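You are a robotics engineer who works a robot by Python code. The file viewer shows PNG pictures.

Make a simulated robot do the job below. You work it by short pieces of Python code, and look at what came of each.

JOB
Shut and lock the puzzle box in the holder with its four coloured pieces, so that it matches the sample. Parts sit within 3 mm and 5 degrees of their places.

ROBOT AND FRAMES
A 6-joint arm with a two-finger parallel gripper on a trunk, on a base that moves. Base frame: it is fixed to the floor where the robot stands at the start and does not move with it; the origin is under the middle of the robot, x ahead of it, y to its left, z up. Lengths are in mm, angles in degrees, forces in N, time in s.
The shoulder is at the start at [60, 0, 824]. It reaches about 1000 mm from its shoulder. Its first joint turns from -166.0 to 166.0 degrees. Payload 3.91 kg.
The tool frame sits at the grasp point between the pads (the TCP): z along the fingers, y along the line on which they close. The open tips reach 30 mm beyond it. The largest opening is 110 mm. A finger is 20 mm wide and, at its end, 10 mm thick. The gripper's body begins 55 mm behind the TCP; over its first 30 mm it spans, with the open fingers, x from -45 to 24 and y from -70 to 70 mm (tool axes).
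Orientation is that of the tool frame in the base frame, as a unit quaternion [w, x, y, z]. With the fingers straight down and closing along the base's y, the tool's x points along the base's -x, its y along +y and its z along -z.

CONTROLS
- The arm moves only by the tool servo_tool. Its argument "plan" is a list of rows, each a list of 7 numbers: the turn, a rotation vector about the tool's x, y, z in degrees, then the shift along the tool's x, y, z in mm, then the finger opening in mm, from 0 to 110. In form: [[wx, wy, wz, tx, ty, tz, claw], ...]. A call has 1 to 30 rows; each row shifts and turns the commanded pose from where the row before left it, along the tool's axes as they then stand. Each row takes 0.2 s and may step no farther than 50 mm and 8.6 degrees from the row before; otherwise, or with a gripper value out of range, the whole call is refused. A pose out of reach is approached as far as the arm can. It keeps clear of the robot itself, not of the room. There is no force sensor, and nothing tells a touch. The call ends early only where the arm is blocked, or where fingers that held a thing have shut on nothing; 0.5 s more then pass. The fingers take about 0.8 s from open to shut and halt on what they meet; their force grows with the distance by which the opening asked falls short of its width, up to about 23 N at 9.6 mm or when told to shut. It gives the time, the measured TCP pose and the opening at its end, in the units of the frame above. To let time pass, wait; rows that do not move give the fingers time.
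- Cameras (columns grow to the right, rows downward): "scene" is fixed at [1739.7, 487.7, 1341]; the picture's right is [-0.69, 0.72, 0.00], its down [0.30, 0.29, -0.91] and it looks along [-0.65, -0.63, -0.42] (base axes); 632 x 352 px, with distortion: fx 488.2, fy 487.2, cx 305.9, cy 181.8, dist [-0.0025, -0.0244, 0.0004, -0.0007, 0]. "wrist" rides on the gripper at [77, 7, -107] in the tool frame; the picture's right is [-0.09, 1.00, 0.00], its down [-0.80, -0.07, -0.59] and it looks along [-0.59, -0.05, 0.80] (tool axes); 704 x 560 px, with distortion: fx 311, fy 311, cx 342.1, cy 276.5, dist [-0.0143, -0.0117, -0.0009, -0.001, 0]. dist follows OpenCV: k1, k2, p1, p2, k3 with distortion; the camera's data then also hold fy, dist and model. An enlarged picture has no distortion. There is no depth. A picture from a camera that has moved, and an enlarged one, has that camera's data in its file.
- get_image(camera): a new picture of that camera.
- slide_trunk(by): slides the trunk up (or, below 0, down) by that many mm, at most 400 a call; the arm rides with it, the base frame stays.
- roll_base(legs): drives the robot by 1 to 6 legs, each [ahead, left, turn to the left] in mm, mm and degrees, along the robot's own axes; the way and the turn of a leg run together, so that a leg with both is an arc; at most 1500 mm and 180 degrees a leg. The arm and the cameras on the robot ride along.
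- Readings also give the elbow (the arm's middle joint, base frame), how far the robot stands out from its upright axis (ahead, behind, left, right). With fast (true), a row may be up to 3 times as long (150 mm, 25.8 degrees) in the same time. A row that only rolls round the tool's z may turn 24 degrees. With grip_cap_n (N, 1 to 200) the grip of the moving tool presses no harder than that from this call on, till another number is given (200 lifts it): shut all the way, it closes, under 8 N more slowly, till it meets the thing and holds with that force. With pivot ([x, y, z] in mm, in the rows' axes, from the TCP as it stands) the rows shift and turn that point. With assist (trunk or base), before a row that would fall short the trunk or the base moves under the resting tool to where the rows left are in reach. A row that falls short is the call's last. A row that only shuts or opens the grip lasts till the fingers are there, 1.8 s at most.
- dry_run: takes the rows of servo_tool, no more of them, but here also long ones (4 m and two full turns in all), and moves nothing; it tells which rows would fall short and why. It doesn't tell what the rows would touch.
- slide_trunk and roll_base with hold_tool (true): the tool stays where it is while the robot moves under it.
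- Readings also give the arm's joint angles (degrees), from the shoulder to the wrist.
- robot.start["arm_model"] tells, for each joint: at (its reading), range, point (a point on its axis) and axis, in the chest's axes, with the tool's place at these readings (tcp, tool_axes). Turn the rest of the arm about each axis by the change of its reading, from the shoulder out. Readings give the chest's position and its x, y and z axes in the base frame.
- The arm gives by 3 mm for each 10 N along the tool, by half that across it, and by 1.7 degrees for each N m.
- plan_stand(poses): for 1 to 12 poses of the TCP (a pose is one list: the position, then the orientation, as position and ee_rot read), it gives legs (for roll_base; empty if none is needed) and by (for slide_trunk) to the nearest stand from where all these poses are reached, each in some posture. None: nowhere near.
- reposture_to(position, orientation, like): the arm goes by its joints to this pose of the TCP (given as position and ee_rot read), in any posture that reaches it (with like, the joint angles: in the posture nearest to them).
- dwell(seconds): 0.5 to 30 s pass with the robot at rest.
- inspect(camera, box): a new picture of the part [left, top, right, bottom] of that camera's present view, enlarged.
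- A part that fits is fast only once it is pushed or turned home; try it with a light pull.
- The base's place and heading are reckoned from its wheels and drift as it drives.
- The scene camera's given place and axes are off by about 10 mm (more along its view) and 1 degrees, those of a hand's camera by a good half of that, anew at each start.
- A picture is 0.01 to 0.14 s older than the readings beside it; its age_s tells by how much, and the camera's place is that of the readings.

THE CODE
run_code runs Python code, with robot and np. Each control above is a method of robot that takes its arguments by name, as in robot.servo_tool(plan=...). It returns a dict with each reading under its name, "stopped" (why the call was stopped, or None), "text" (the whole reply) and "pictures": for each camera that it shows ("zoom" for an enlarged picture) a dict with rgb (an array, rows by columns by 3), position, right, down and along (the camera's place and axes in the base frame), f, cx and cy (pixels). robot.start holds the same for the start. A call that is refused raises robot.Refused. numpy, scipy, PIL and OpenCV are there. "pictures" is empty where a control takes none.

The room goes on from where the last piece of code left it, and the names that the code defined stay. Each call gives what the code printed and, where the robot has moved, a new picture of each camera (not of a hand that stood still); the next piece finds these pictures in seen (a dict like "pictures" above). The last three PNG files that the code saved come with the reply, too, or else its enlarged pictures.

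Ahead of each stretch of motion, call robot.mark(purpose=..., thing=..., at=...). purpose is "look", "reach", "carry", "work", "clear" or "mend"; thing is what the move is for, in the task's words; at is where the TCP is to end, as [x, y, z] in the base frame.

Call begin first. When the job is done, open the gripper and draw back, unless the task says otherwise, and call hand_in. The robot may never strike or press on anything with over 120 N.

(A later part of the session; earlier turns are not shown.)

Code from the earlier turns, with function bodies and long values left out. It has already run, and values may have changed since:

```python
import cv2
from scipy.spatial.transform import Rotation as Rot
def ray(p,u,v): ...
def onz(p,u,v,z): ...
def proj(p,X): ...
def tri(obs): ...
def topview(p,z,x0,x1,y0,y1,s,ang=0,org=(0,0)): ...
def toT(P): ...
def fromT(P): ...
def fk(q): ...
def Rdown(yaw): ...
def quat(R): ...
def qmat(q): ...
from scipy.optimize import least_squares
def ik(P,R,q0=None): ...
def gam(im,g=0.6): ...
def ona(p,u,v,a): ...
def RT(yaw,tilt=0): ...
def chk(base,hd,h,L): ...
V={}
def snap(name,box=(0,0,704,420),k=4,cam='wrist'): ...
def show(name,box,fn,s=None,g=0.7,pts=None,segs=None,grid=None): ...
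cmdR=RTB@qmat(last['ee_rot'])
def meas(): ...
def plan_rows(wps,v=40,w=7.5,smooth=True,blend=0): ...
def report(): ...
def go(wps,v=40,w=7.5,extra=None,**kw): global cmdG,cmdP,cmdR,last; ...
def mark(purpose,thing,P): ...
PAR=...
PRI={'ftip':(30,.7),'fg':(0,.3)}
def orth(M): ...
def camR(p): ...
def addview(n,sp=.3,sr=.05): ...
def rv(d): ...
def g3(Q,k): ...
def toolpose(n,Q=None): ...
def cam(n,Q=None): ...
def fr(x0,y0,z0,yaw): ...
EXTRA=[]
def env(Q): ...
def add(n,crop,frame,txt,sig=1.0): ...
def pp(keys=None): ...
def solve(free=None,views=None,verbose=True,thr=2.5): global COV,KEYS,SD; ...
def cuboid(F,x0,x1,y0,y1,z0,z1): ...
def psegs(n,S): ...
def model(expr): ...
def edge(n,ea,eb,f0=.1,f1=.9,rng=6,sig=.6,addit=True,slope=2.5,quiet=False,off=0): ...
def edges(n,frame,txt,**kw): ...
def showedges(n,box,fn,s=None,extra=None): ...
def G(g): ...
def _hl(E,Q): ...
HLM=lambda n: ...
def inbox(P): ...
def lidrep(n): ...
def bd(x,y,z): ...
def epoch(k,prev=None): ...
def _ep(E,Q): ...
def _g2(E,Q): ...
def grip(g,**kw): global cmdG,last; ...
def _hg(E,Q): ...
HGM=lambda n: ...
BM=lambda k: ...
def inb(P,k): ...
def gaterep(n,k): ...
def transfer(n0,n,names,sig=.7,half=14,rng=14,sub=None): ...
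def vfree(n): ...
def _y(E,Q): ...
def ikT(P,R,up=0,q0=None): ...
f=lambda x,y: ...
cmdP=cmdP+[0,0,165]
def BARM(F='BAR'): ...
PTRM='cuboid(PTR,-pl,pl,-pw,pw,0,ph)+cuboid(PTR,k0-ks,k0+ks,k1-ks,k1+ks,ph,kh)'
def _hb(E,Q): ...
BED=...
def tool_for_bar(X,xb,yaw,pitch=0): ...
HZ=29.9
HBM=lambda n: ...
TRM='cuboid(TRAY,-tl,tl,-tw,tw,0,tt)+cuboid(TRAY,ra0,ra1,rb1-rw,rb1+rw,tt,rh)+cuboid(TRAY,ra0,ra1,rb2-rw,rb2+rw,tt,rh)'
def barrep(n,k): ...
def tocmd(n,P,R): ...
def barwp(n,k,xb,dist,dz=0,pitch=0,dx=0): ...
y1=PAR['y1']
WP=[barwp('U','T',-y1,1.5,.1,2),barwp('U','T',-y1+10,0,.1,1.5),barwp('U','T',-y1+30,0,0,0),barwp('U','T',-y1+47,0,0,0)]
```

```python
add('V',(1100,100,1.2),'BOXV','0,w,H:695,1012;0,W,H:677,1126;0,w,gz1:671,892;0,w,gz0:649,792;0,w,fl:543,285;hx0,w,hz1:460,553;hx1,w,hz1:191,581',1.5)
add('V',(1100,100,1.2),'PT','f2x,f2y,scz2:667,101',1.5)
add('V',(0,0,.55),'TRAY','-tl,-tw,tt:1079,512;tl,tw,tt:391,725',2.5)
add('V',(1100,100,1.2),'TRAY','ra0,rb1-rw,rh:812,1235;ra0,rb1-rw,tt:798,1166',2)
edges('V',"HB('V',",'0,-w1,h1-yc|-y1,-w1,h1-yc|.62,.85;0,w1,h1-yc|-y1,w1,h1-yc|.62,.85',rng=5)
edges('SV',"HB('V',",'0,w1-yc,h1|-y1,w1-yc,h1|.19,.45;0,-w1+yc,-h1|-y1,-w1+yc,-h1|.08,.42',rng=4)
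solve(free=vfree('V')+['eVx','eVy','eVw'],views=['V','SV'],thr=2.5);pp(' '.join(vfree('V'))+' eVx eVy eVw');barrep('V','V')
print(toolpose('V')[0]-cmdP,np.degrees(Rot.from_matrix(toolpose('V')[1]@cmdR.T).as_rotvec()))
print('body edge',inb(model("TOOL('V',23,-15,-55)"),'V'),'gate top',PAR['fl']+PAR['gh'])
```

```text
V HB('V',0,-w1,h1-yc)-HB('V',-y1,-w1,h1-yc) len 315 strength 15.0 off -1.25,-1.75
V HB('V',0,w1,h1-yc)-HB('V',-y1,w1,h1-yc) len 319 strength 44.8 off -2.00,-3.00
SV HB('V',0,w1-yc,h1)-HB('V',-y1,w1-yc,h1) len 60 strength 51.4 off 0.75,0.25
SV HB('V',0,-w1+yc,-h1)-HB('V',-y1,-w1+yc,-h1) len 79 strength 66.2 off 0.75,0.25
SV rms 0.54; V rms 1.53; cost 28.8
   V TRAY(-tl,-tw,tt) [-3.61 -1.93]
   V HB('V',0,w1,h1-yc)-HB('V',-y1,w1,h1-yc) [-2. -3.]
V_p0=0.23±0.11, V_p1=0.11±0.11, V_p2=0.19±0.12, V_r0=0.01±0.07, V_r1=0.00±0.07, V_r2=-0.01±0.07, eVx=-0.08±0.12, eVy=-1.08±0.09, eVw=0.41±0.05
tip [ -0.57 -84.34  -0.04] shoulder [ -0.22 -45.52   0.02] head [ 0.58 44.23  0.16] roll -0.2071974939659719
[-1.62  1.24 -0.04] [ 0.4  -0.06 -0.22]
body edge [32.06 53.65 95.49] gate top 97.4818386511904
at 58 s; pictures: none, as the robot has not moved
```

```python
go([barwp('V','V',0,36.0,-.2,0,.15)],v=3)
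snap('W',(200,0,560,370));addview('W',1.,.15)
snap('SW',(240,185,345,260),k=6,cam='scene')
epoch('W','V')
transfer('V','W',('BOXV','PT'),sub=('BOXV','BOXW'),half=20,rng=20)
SB2='0,W,H|0,W,0|.1,.35;s1,w,H|Li,w,H|.3,.9;s1,-w,H|Li,-w,H|.2,.9;Li,-w,H|Li,w,H;L,-W,H|L,W,H;L,W,H|L,W,0|.1,.6'
edges('SW','BOXW',SB2,rng=4,quiet=True)
edges('SW',"HB('W',",'0,w1-yc,h1|-y1,w1-yc,h1|.19,.36;0,-w1+yc,-h1|-y1,-w1+yc,-h1|.08,.34',rng=4)
solve(free=vfree('W')+['eWx','eWy','eWw'],views=['W','SW'],thr=2.5);pp('eWx eWy eWw');barrep('W','W')
show('W',(900,0,2100,1480),'a.png',.8,g=.5)
```

```text
t 58.7 meas [ 714.73 -703.35  832.3 ] meas-cmd [-0.63  2.28  0.24] rot err [ 0.05 -0.11 -0.18] gap 24.9 q [29.4, 46.7, 0.0, 86.3, 16.6, 62.9, -144.4] chest z 989.5  
W 4 points found
SW HB('W',0,w1-yc,h1)-HB('W',-y1,w1-yc,h1) len 39 strength 57.7 off 1.25,1.25
SW HB('W',0,-w1+yc,-h1)-HB('W',-y1,-w1+yc,-h1) len 60 strength 72.1 off 1.50,1.00
SW rms 0.14; W rms 0.71; cost 2.6
eWx=0.29±0.18, eWy=-1.00±0.14, eWw=0.38±0.07
tip [  0.26 -92.29   0.78] shoulder [  0.2  -53.47   0.62] head [ 0.06 36.28  0.25] roll -0.08991095278759363
a.png W origin 900 0 scale 0.8
at 59 s; pictures: scene, wrist, a.png
```

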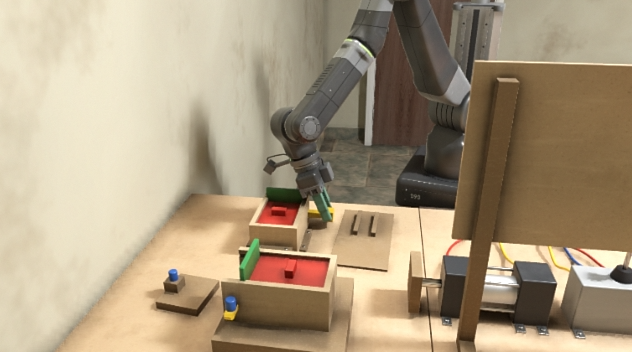

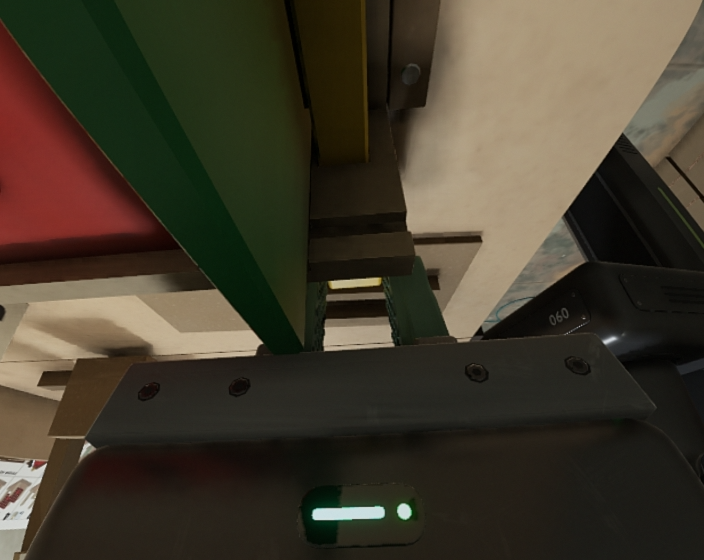

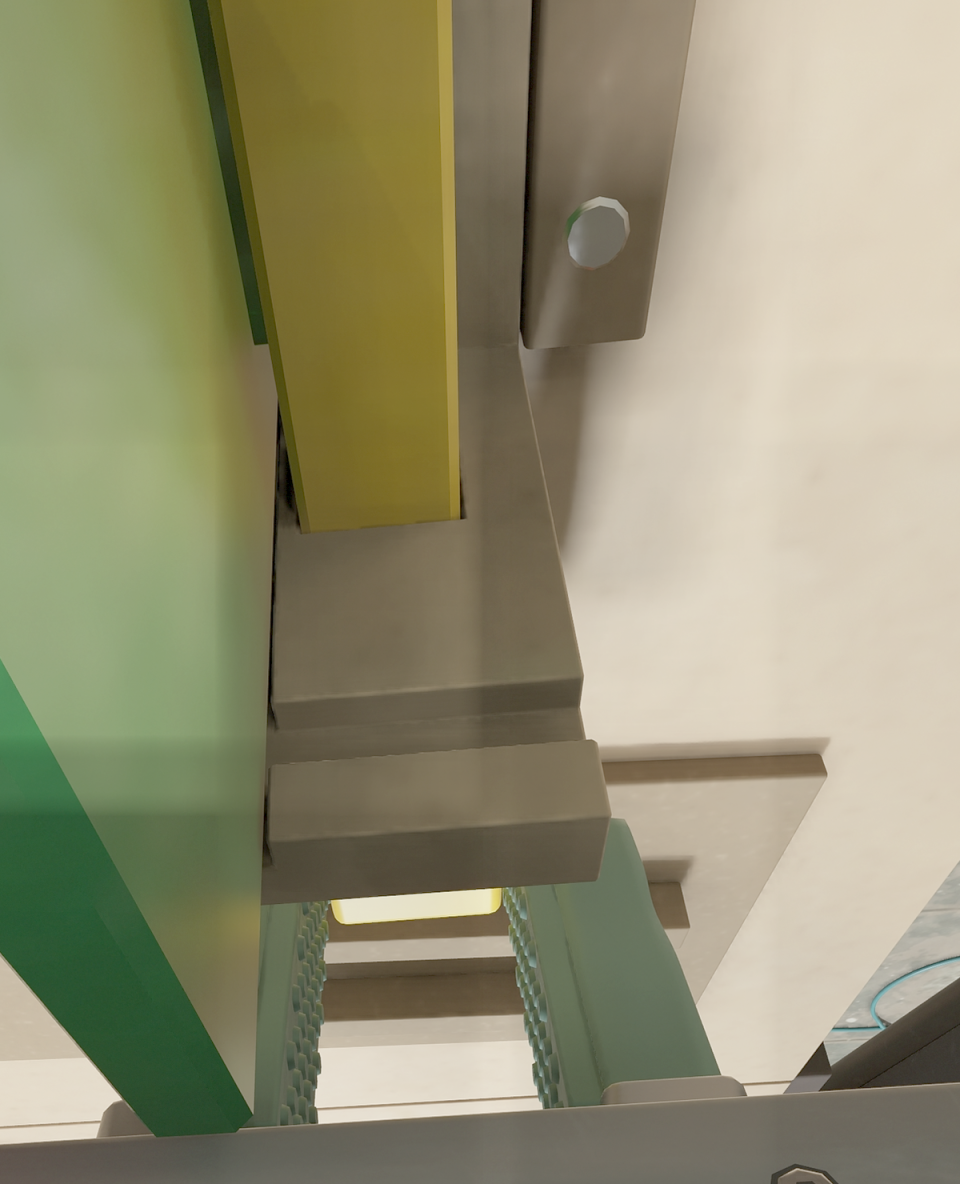

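```python
def upr(n,k,d,dz=0):
    X=np.array(model(f'BOX{k}((hx0+hx1+kx0+kx1)/4,W+{d}+14.5,{HZ+24+dz})'))
    return tocmd(n,X,RT(PAR['byaw']+PAR[f'e{k}w']+90))
tgt=upr('W','W',36.3,-.5)
grip(34)
go([(*tgt,None)],w=7.5)
snap('X',(100,0,620,370));addview('X',1.,.15)
snap('SX',(240,185,345,260),k=6,cam='scene')
FB=lambda k,d:BARM(f"(lambda x,y,z:BOX{k}((hx0+hx1+kx0+kx1)/4-y,W+{d}+x,{HZ}+z))")
show('X',(600,0,2200,1480),'a.png',.8,g=.55,segs=psegs('X',model(FB('W',36.3)+'+cuboid(BOXW,0,27,w,W,0,H)')))
show('SX',(1700,1130,2080,1380),'b.png',4,segs=psegs('SX',model(FB('W',36.3))))
```

```text
t 59.4 meas [ 715.23 -703.34  832.4 ] meas-cmd [-0.13  2.3   0.34] rot err [ 0.04 -0.09 -0.28] gap 34.4 q [29.4, 46.7, 0.0, 86.2, 16.7, 63.1, -144.4] chest z 989.5  
t 60.7 meas [ 714.35 -691.    833.  ] meas-cmd [-1.09  1.32  0.23] rot err [ 0.32 -0.19 -0.17] gap 34.4 q [20.9, 40.4, 0.0, 100.2, 0.2, 39.3, -125.9] chest z 989.5  
a.png X origin 600 0 scale 0.8
b.png SX origin 1700 1130 scale 4
at 61 s; pictures: scene, wrist, a.png, b.png
```

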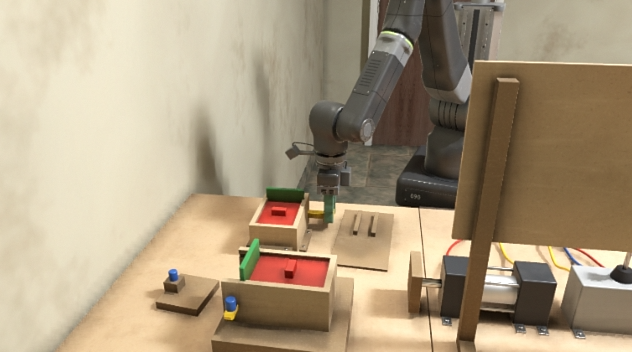

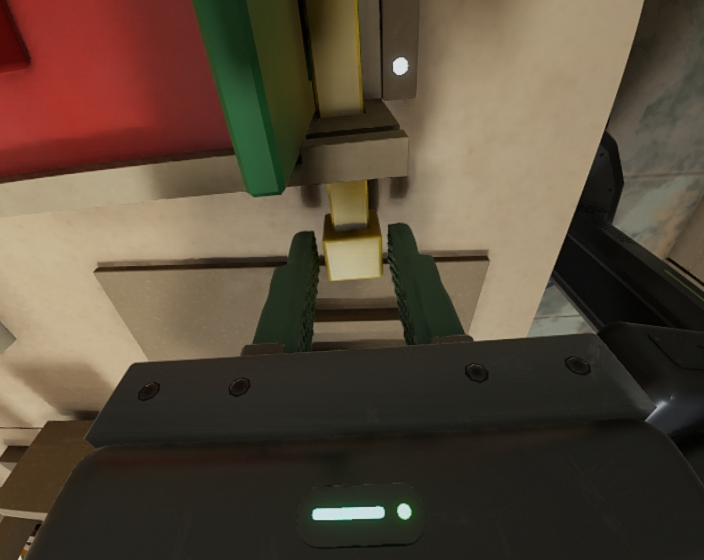

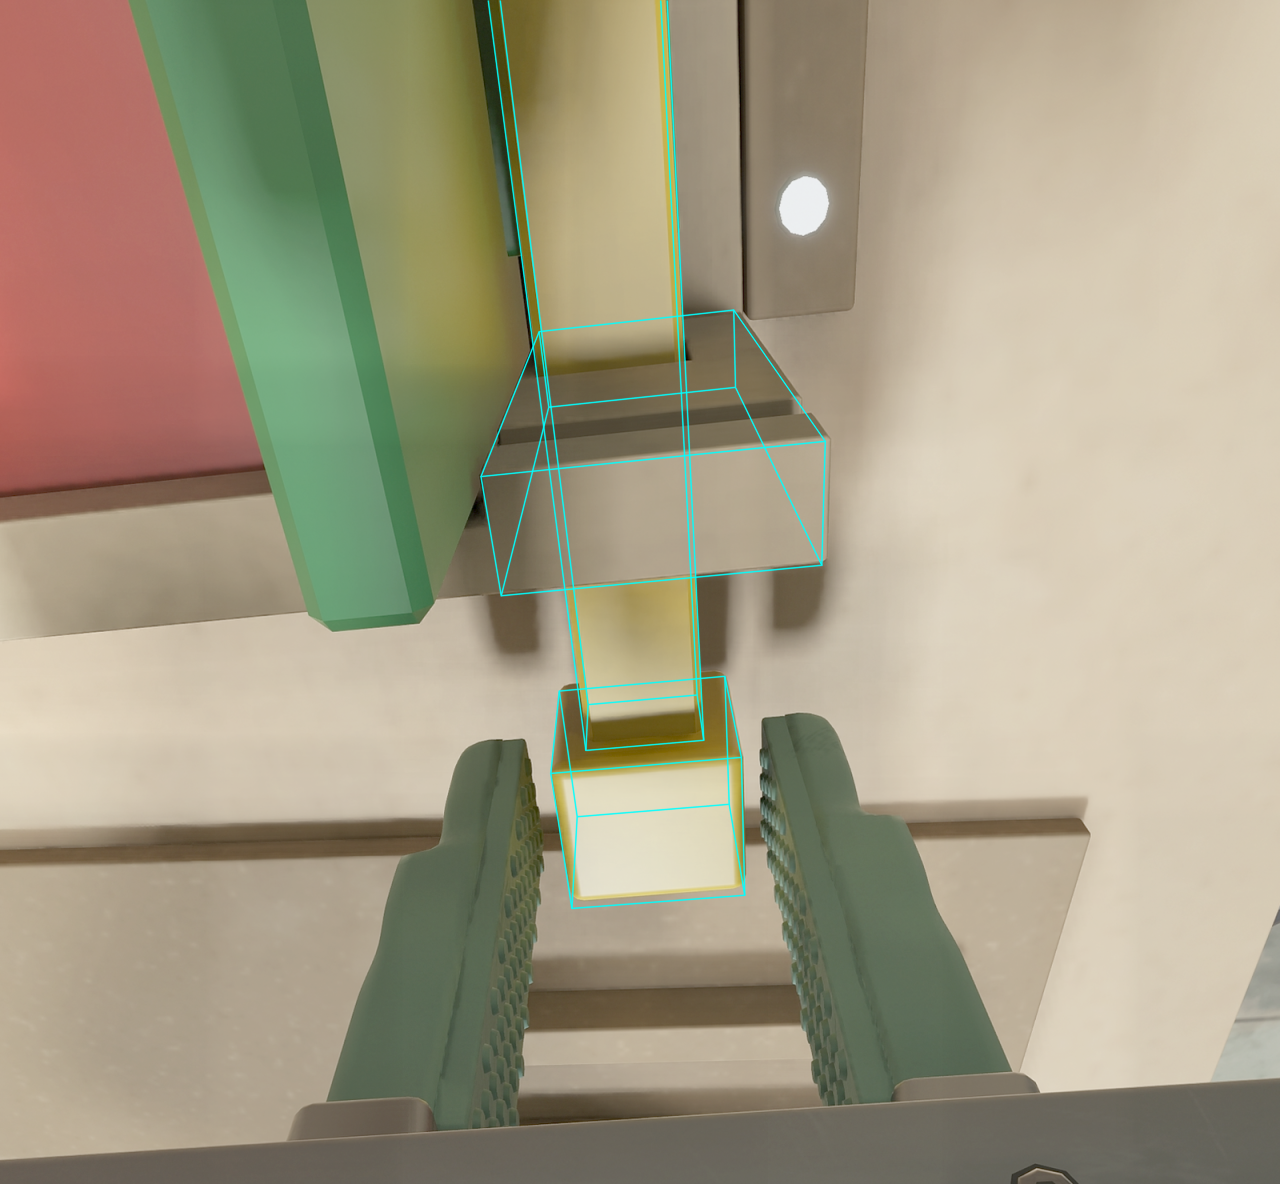

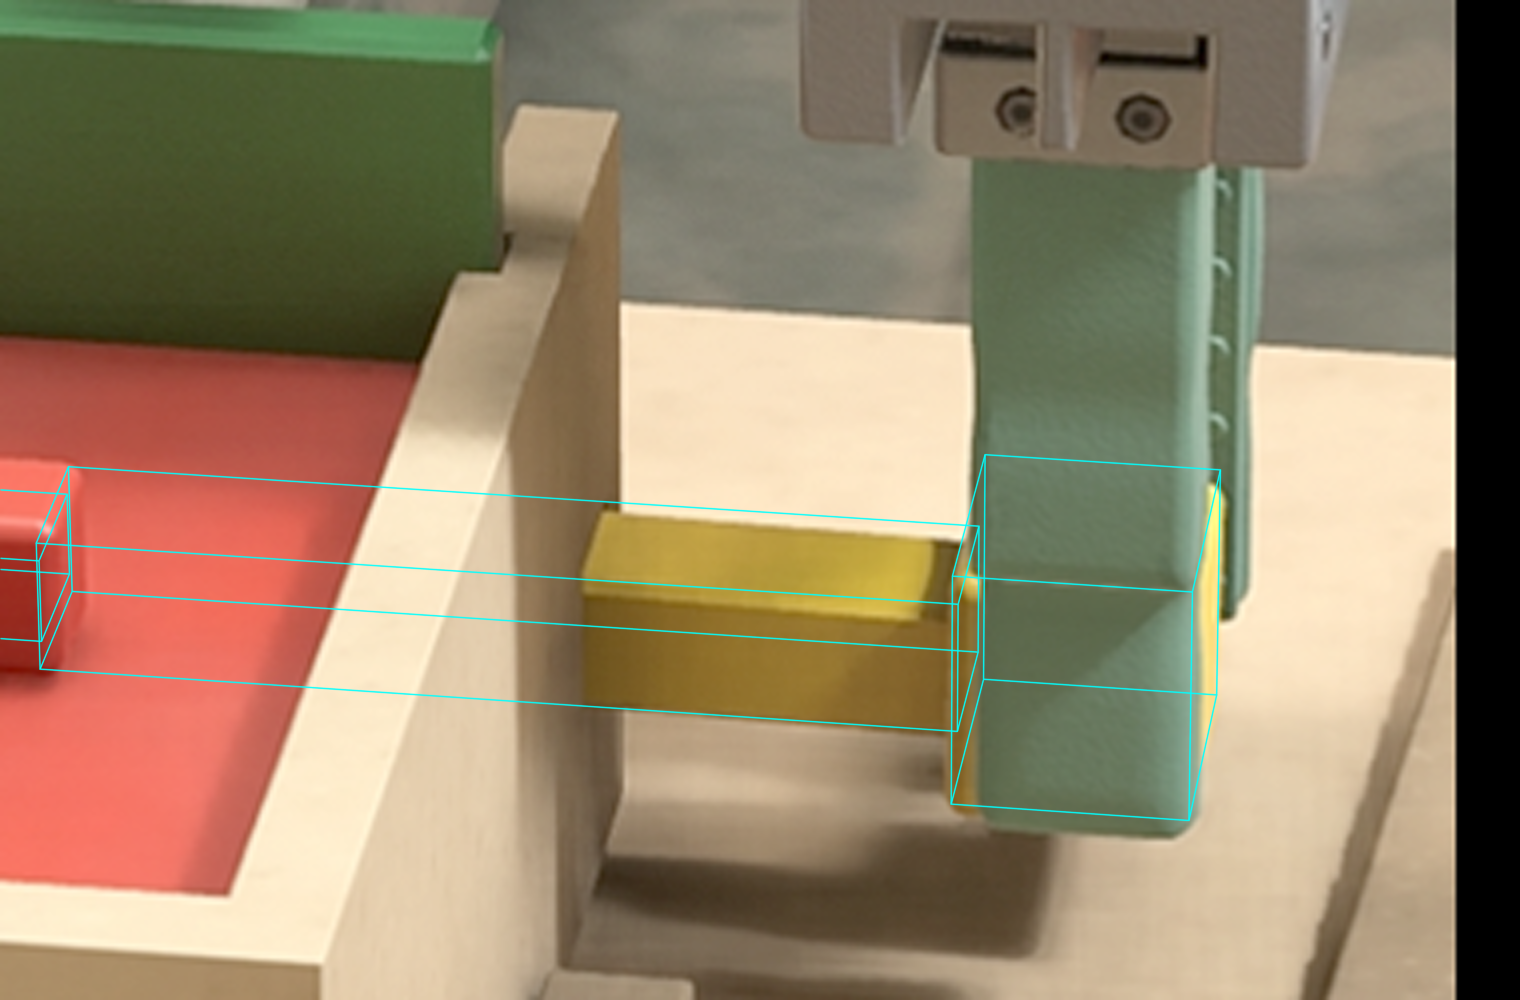

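```python
grip(0,grip_cap_n=12)
def bdk(k,x,y,z): return rv([0,0,PAR['byaw']+PAR[f'e{k}w']])@np.array([x,y,z],float)
go([(cmdP+bdk('W',0,-5,.5),None,None),(cmdP+bdk('W',0,-31,.6),None,None),(cmdP+bdk('W',0,-36.8,.6),None,None)],v=[3,7,3])
snap('Y',(0,0,620,370));addview('Y',1.,.15)
snap('SY',(225,185,345,260),k=6,cam='scene')
show('Y',(600,0,2200,1480),'a.png',.8,g=.55,segs=psegs('Y',model(FB('W',0)+'+cuboid(BOXW,0,27,w,W,0,H)')))
show('SY',(1700,1130,2060,1380),'b.png',4,segs=psegs('SY',model(FB('W',0))))
show('SY',(1700,1130,2060,1380),'c.png',4)
```

```text
t 61.7 meas [ 714.22 -691.52  833.  ] meas-cmd [-1.22  0.8   0.23] rot err [ 0.42 -0.14 -0.17] gap 25.5 q [21.0, 40.5, 0.0, 100.0, 0.3, 39.6, -126.1] chest z 989.5  
t 63.7 meas [ 713.04 -726.34  833.6 ] meas-cmd [-2.13  2.78  0.23] rot err [ 0.27 -0.09 -0.01] gap 25.4 q [24.6, 42.4, 0.0, 95.7, 0.1, 42.0, -129.7] chest z 989.5  
a.png Y origin 600 0 scale 0.8
b.png SY origin 1700 1130 scale 4
c.png SY origin 1700 1130 scale 4
at 64 s; pictures: scene, wrist, a.png, b.png, c.png
```

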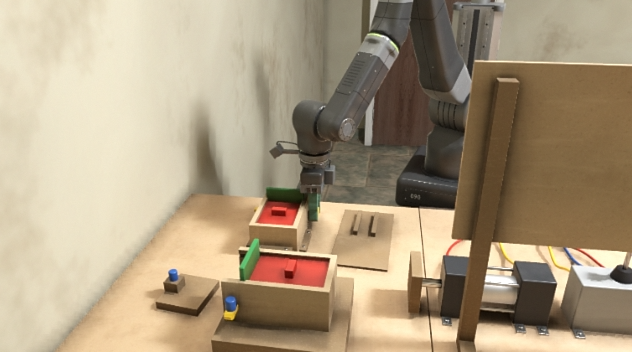

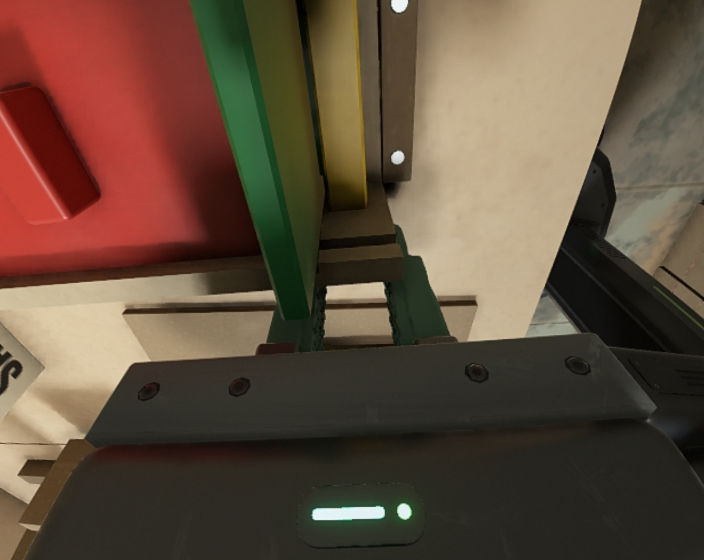

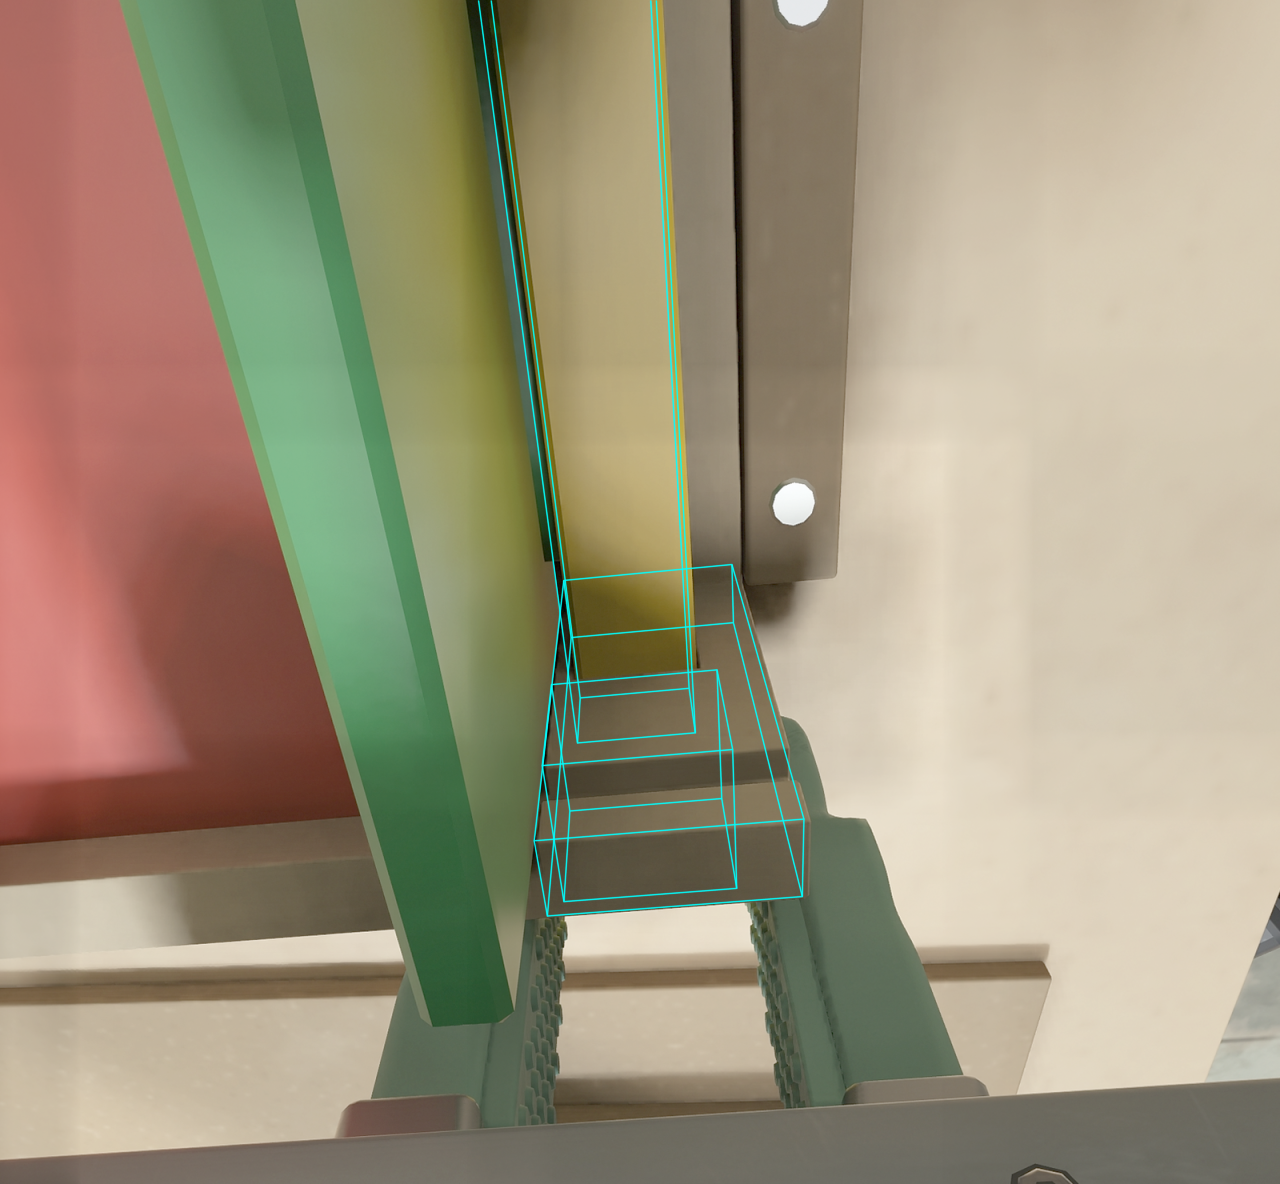

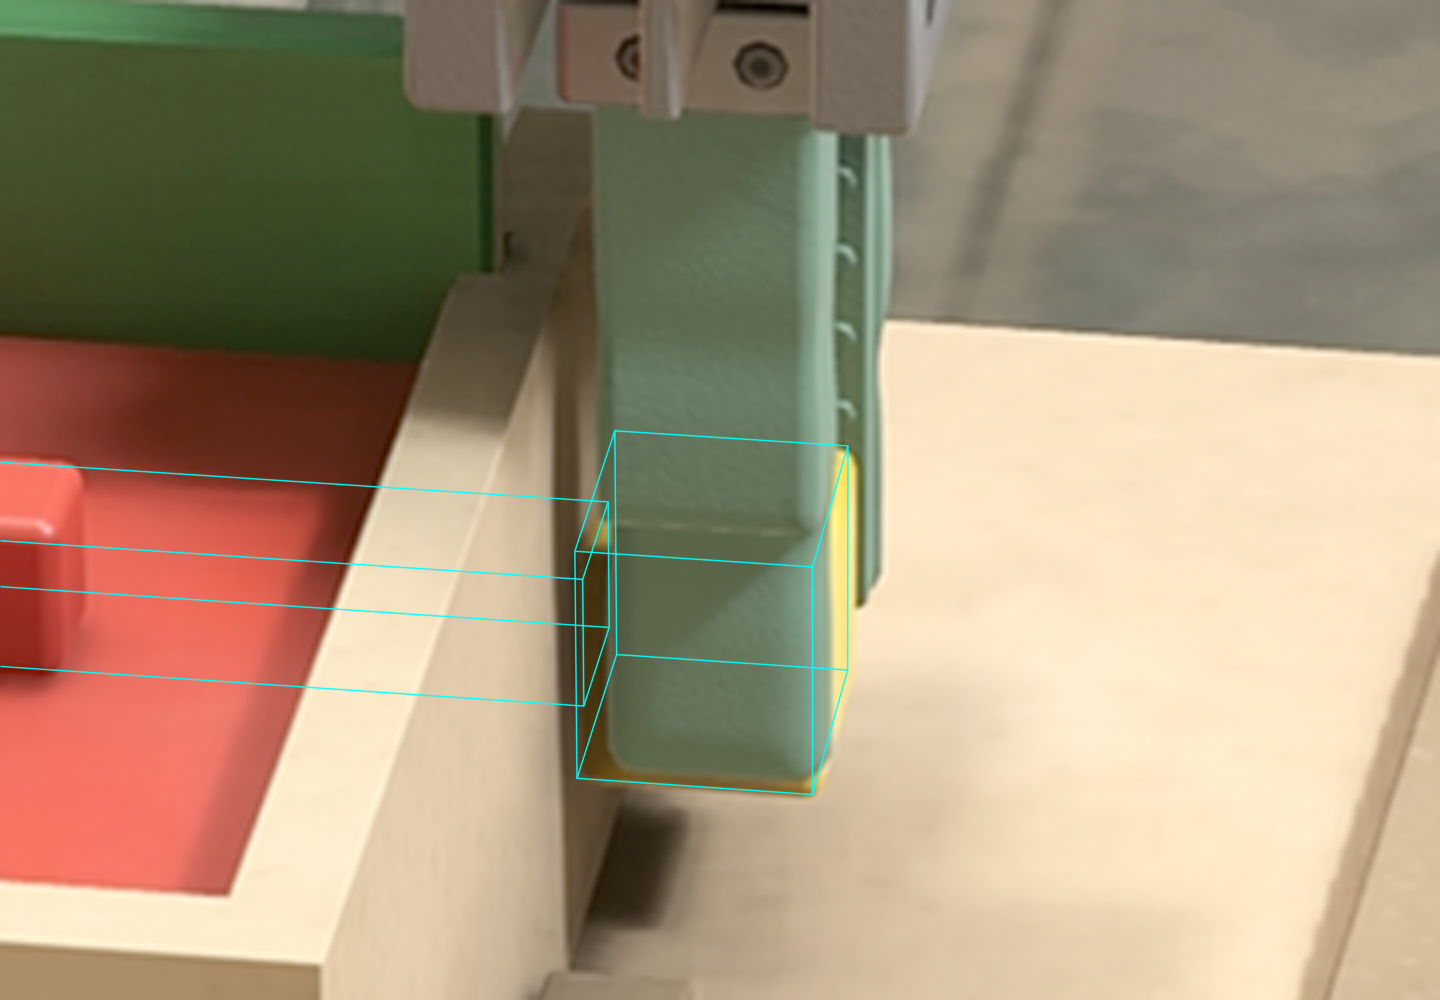

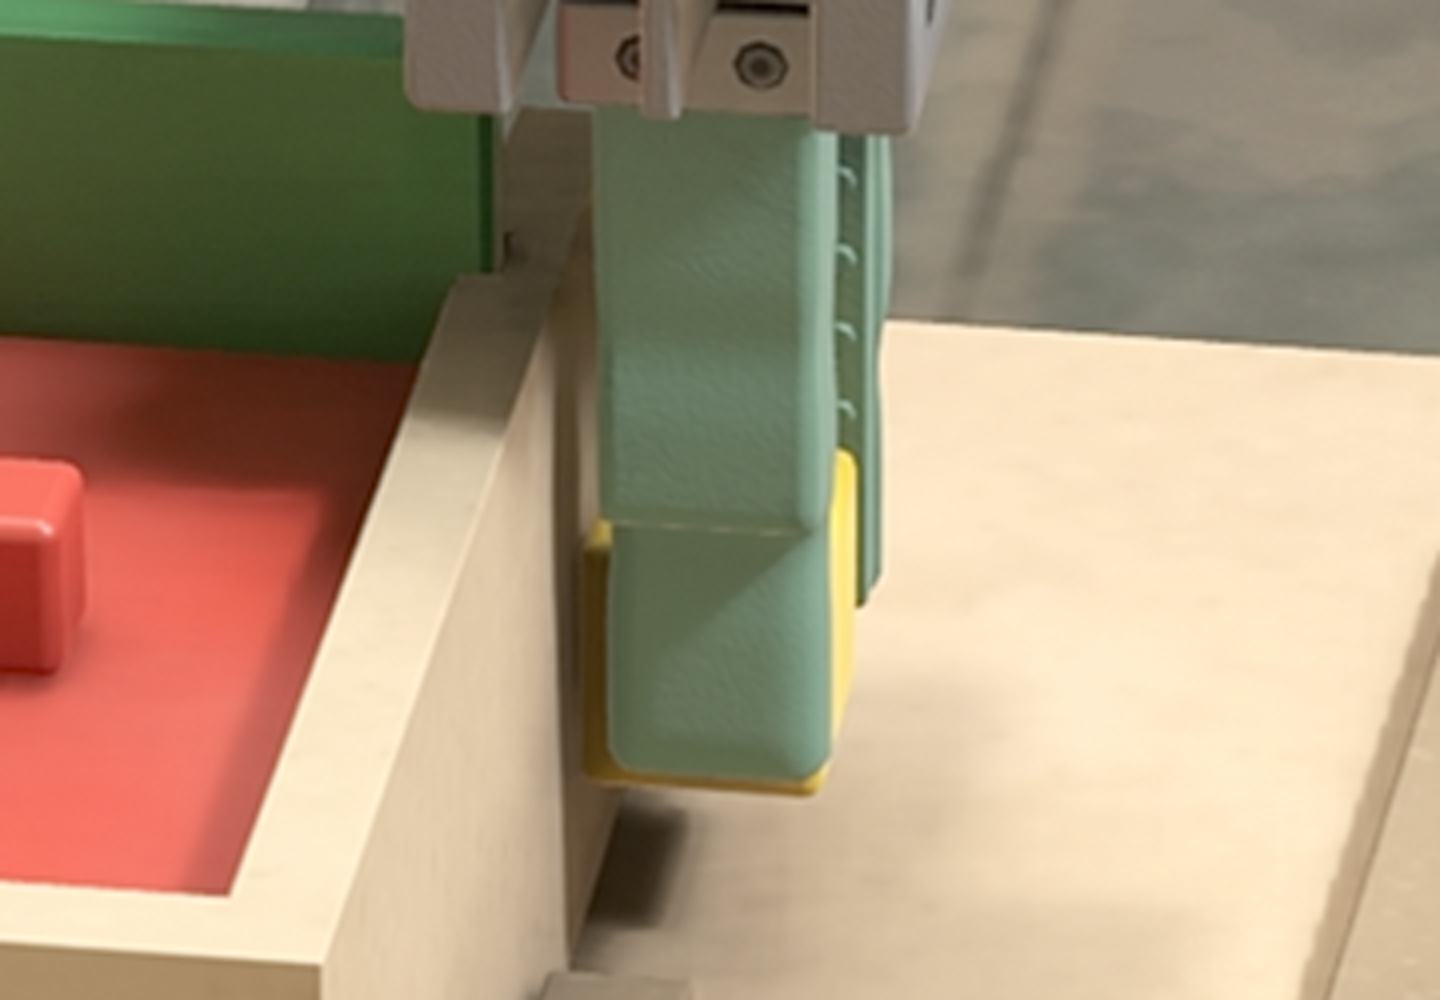

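```python
from scipy import ndimage as ndi
def bluehull(n,u,rad=220):
    im=V[n]['rgb'].astype(np.float32);l,t=max(int(u[0]-rad),0),max(int(u[1]-rad),0)
    s=im[t:t+2*rad,l:l+2*rad];d=cv2.resize((s[...,2]-s[...,0])/(s.sum(2)+30),None,fx=3,fy=3,interpolation=cv2.INTER_CUBIC)
    lab,_=ndi.label(ndi.binary_opening(d>.05,iterations=2));k=np.argmax(np.bincount(lab.ravel())[1:])+1
    ys,xs=np.nonzero(lab==k);h=cv2.convexHull(np.c_[xs,ys].astype(np.float32))[:,0]
    return (h+.5)/3-.5+[l,t]
DIRS=np.array([[np.cos(a),np.sin(a)] for a in np.linspace(0,2*np.pi,48,endpoint=False)])
def pinpts(r,h,f=1.8):
    prof=[(r,0),(r,h-f),(r-.134*f,h-.5*f),(r-.5*f,h-.134*f),(r-f,h)]
    return np.array([[a*d[0],a*d[1],z] for a,z in prof for d in DIRS])
p0=np.array(model('PTR(k0,k1,kh)'))
HU={n:(bluehull(n,proj(cam(n),p0+[0,0,10])[0],rad)@DIRS.T).max(0) for n,rad in (('R',230),('P',150),('A',60),('S2',70))}
s=least_squares(lambda x:np.concatenate([(proj(cam(n),pinpts(x[3],x[4],x[5])+x[:3])@DIRS.T).max(0)-h for n,h in HU.items()]),np.r_[p0,8,20,1.8],loss='soft_l1')
PIN=s.x;print(p0,PIN,np.std(s.fun))
PAR['sd']=0;PAR['sdx']=16.8;PAR['sdz']=30
add('S2',(910,1560,3),'SAMP','sdx-w4,W+sd-y4,sdz+h4:1305,1026;sdx+w4,W+sd-y4,sdz+h4:1424,1038;sdx+w4,W+sd-y4,sdz-h4:1428,1086;sdx-w4,W+sd-y4,sdz-h4:1310,1073')
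solve(free=['sd'],views=['S2']);pp('sd')
print('wall',onz(cam('P'),700+10/.9,965/.9,779.5),onz(cam('P'),700+240/.9,1155/.9,779.5))
mark('clear','yellow bar',(722,-785,935))
grip(36)
go([(cmdP+[0,3,25],None,None),((715,-730,922),None,None),((724,-790,938),RT(84),32)],v=[20,35,35])
snap('Z',(0,0,520,370));addview('Z',1.,.15)
show('Z',(900,0,2000,1300),'a.png',1,g=.55,segs=psegs('Z',model(FB('W',0)+'+'+BM('W'))))
show('Z',(1200,80,1760,700),'b.png',2,g=.55)
```

```text
[1009.15 -946.98  815.25] [1009.07 -946.92  815.62    7.84   17.89    1.58] 0.5411164530364304
S2 rms 0.62; cost 9.3
sd=0.11±0.17
wall [ 1099.45 -1084.12   779.5 ] [ 1229.73 -1085.21   779.5 ]
t 64.7 meas [ 713.69 -729.6   832.7 ] meas-cmd [-1.48 -0.48 -0.67] rot err [ 0.47  0.01 -0.17] gap 36.2 q [24.8, 42.5, 0.0, 95.4, 0.2, 42.2, -129.9] chest z 989.5  
t 66.4 meas [ 721.51 -789.04  937.1 ] meas-cmd [-2.49  0.96 -0.9 ] rot err [ 0.1  -0.21 -0.18] gap 32.3 q [29.3, 37.1, 0.0, 81.9, 0.1, 60.9, -128.6] chest z 989.5  
a.png Z origin 900 0 scale 1
b.png Z origin 1200 80 scale 2
at 66 s; pictures: scene, wrist, a.png, b.png
```

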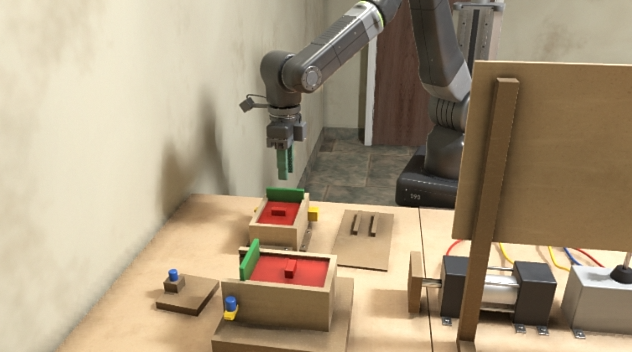

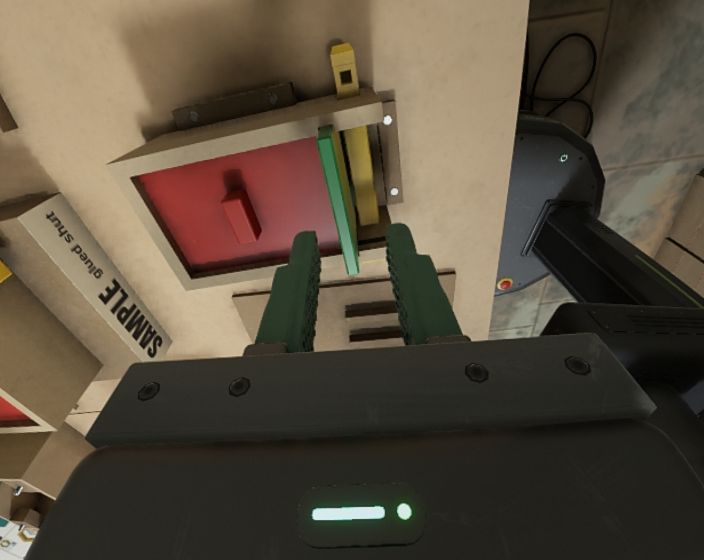

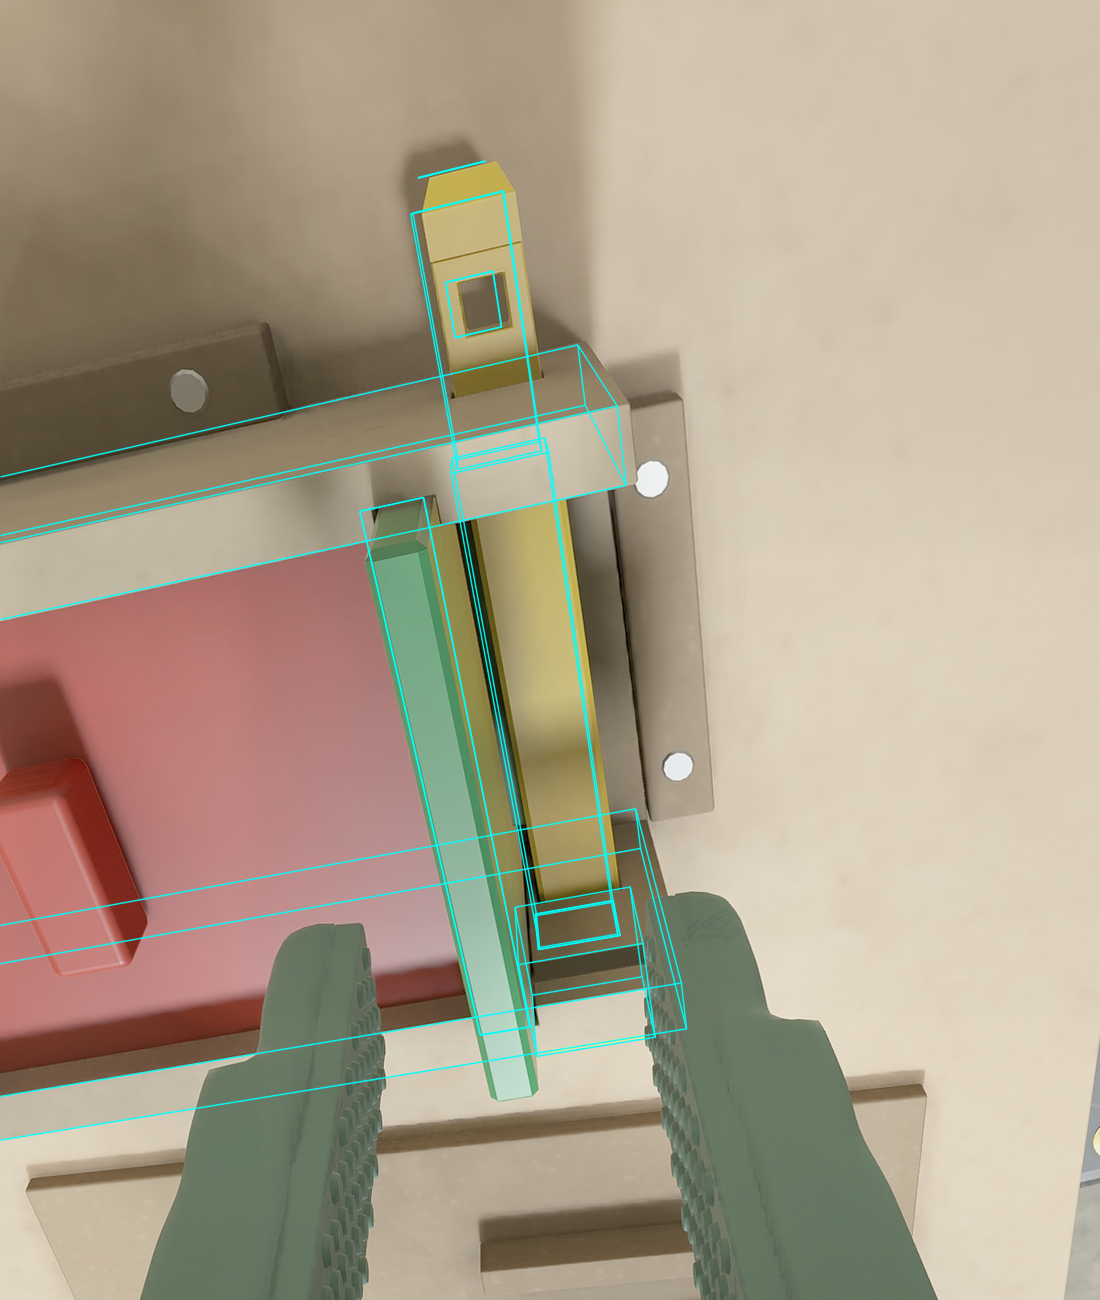

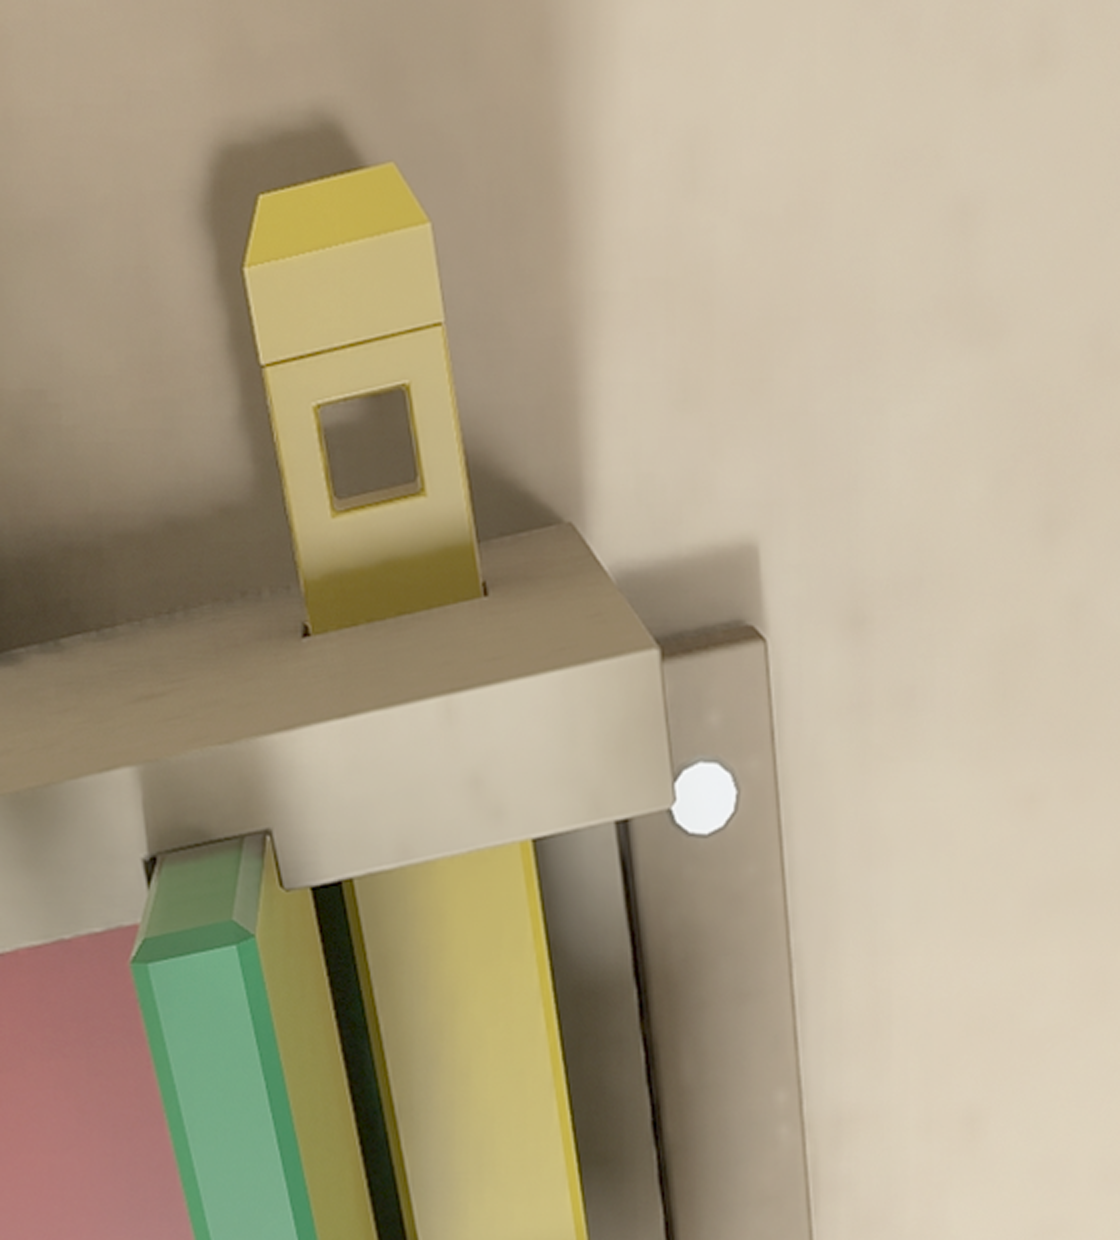

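```python
snap('SZ',(225,180,345,260),k=6,cam='scene');epoch('Z','W')
PAR.update(ibx=16.8,ibd=0,ibz=29.5);PRI['ibz']=(29.5,.3)
def _ib(E,Q): E['IB']=lambda x,y,z:E['BOXZ'](Q['ibx']-y,Q['W']+Q['ibd']+x,Q['ibz']+z)
EXTRA.append(_ib)
add('Z',(1200,80,2),'BOXZ','0,-W,H:659,648;0,-W,0:570,520;s1,-sw,H:143,860;s0,-sw,H:270,830;s0,-w,H:284,889;kx0,-W,kz1:488,597;kx1,-W,kz1:302,638',.8)
add('Z',(900,0,1),'PT','f2x,f2y,scz2:678,767',1.2)
add('Z',(900,0,1),'TRAY','-tl,-tw,tt:927,1096;tl,-tw,tt:26,1191',2)
add('Z',(1200,80,2),'IB','-y4,-w4,h4:259,195;-y4,w4,h4:393,163;-y3,-w2,h2:244,268;-y3,w2,h2:431,223;-y5-q,-q,h2:314,405;-y5-q,q,h2:410,382;-y5+q,q,h2:426,494;-y5+q,-q,h2:332,517',.7)
edges('SZ','BOXZ',SB2+';0,w,H|0,W,H',rng=4,quiet=True)
KZ=vfree('Z')+'eZx eZy eZw ibx ibd ibz'.split()
solve(free=KZ,views=['Z','SZ'],verbose=False)
edges('Z','BOXZ','0,-W,H|L,-W,H|.4,.9;s1,-w,H|Li,-w,H|.2,.9;s1,w,H|Li,w,H|.5,.9;Li,-w,H|Li,w,H',rng=6,quiet=True)
solve(free=KZ,views=['Z','SZ']);pp(' '.join(KZ));print('hole',model('IB(-y5,0,h2)'))
RP=RT(PAR['pyaw'],-17)
GP=PIN[:3]+[0,0,11.5]
PP=GP-RP@[-2.5,0,24]
WP=[((850,-885,935),RT(35,-9),30),(PP+[-35,8,62],RP,30),(PP+[-7,1,26],RP,None)]
rows,_=plan_rows(WP+[(PP,None,None),(PP+[0,0,35],None,None)],v=40,w=8.2);print(robot.dry_run(plan=rows)['text'],PP,ikT(PP,RP))
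mark('reach','blue pin',PP)
go(WP,v=[40,40,20],w=8.2)
snap('a',(150,0,560,370));addview('a',1.2,.15)
def pinsegs(c,r=7.85,h=18): 
    return [(c+[r*DIRS[i,0],r*DIRS[i,1],z],c+[r*DIRS[i-1,0],r*DIRS[i-1,1],z]) for i in range(48) for z in (0,h)]
show('a',(700,0,2200,1400),'a.png',.8,g=.55,segs=psegs('a',model(PTRM)+pinsegs(PIN[:3])))
```

```text
SZ rms 0.32; Z rms 0.6; cost 13.7
Z_p0=1.63±0.20, Z_p1=-0.52±0.15, Z_p2=0.22±0.15, Z_r0=0.26±0.06, Z_r1=0.05±0.07, Z_r2=-0.05±0.06, eZx=0.15±0.14, eZy=-1.04±0.12, eZw=0.40±0.05, ibx=16.68±0.06, ibd=0.49±0.06, ibz=29.62±0.28
hole (712.6559955661871, -852.59857120575, 813.8255954574954)
every row is in reach [ 999.75 -945.67  849.34] (array([ 25.79,  78.15,  -0.  ,  14.84,   9.65,  72.9 , -35.21]), 0.0)
t 69.8 meas [ 992.6  -943.57  874.8 ] meas-cmd [-0.15  1.09 -0.54] rot err [ 0.23 -0.14 -0.17] gap 29.7 q [26.1, 74.6, 0.0, 18.0, 10.0, 73.1, -35.3] chest z 988.4  
a.png a origin 700 0 scale 0.8
at 70 s; pictures: scene, wrist, a.png
```

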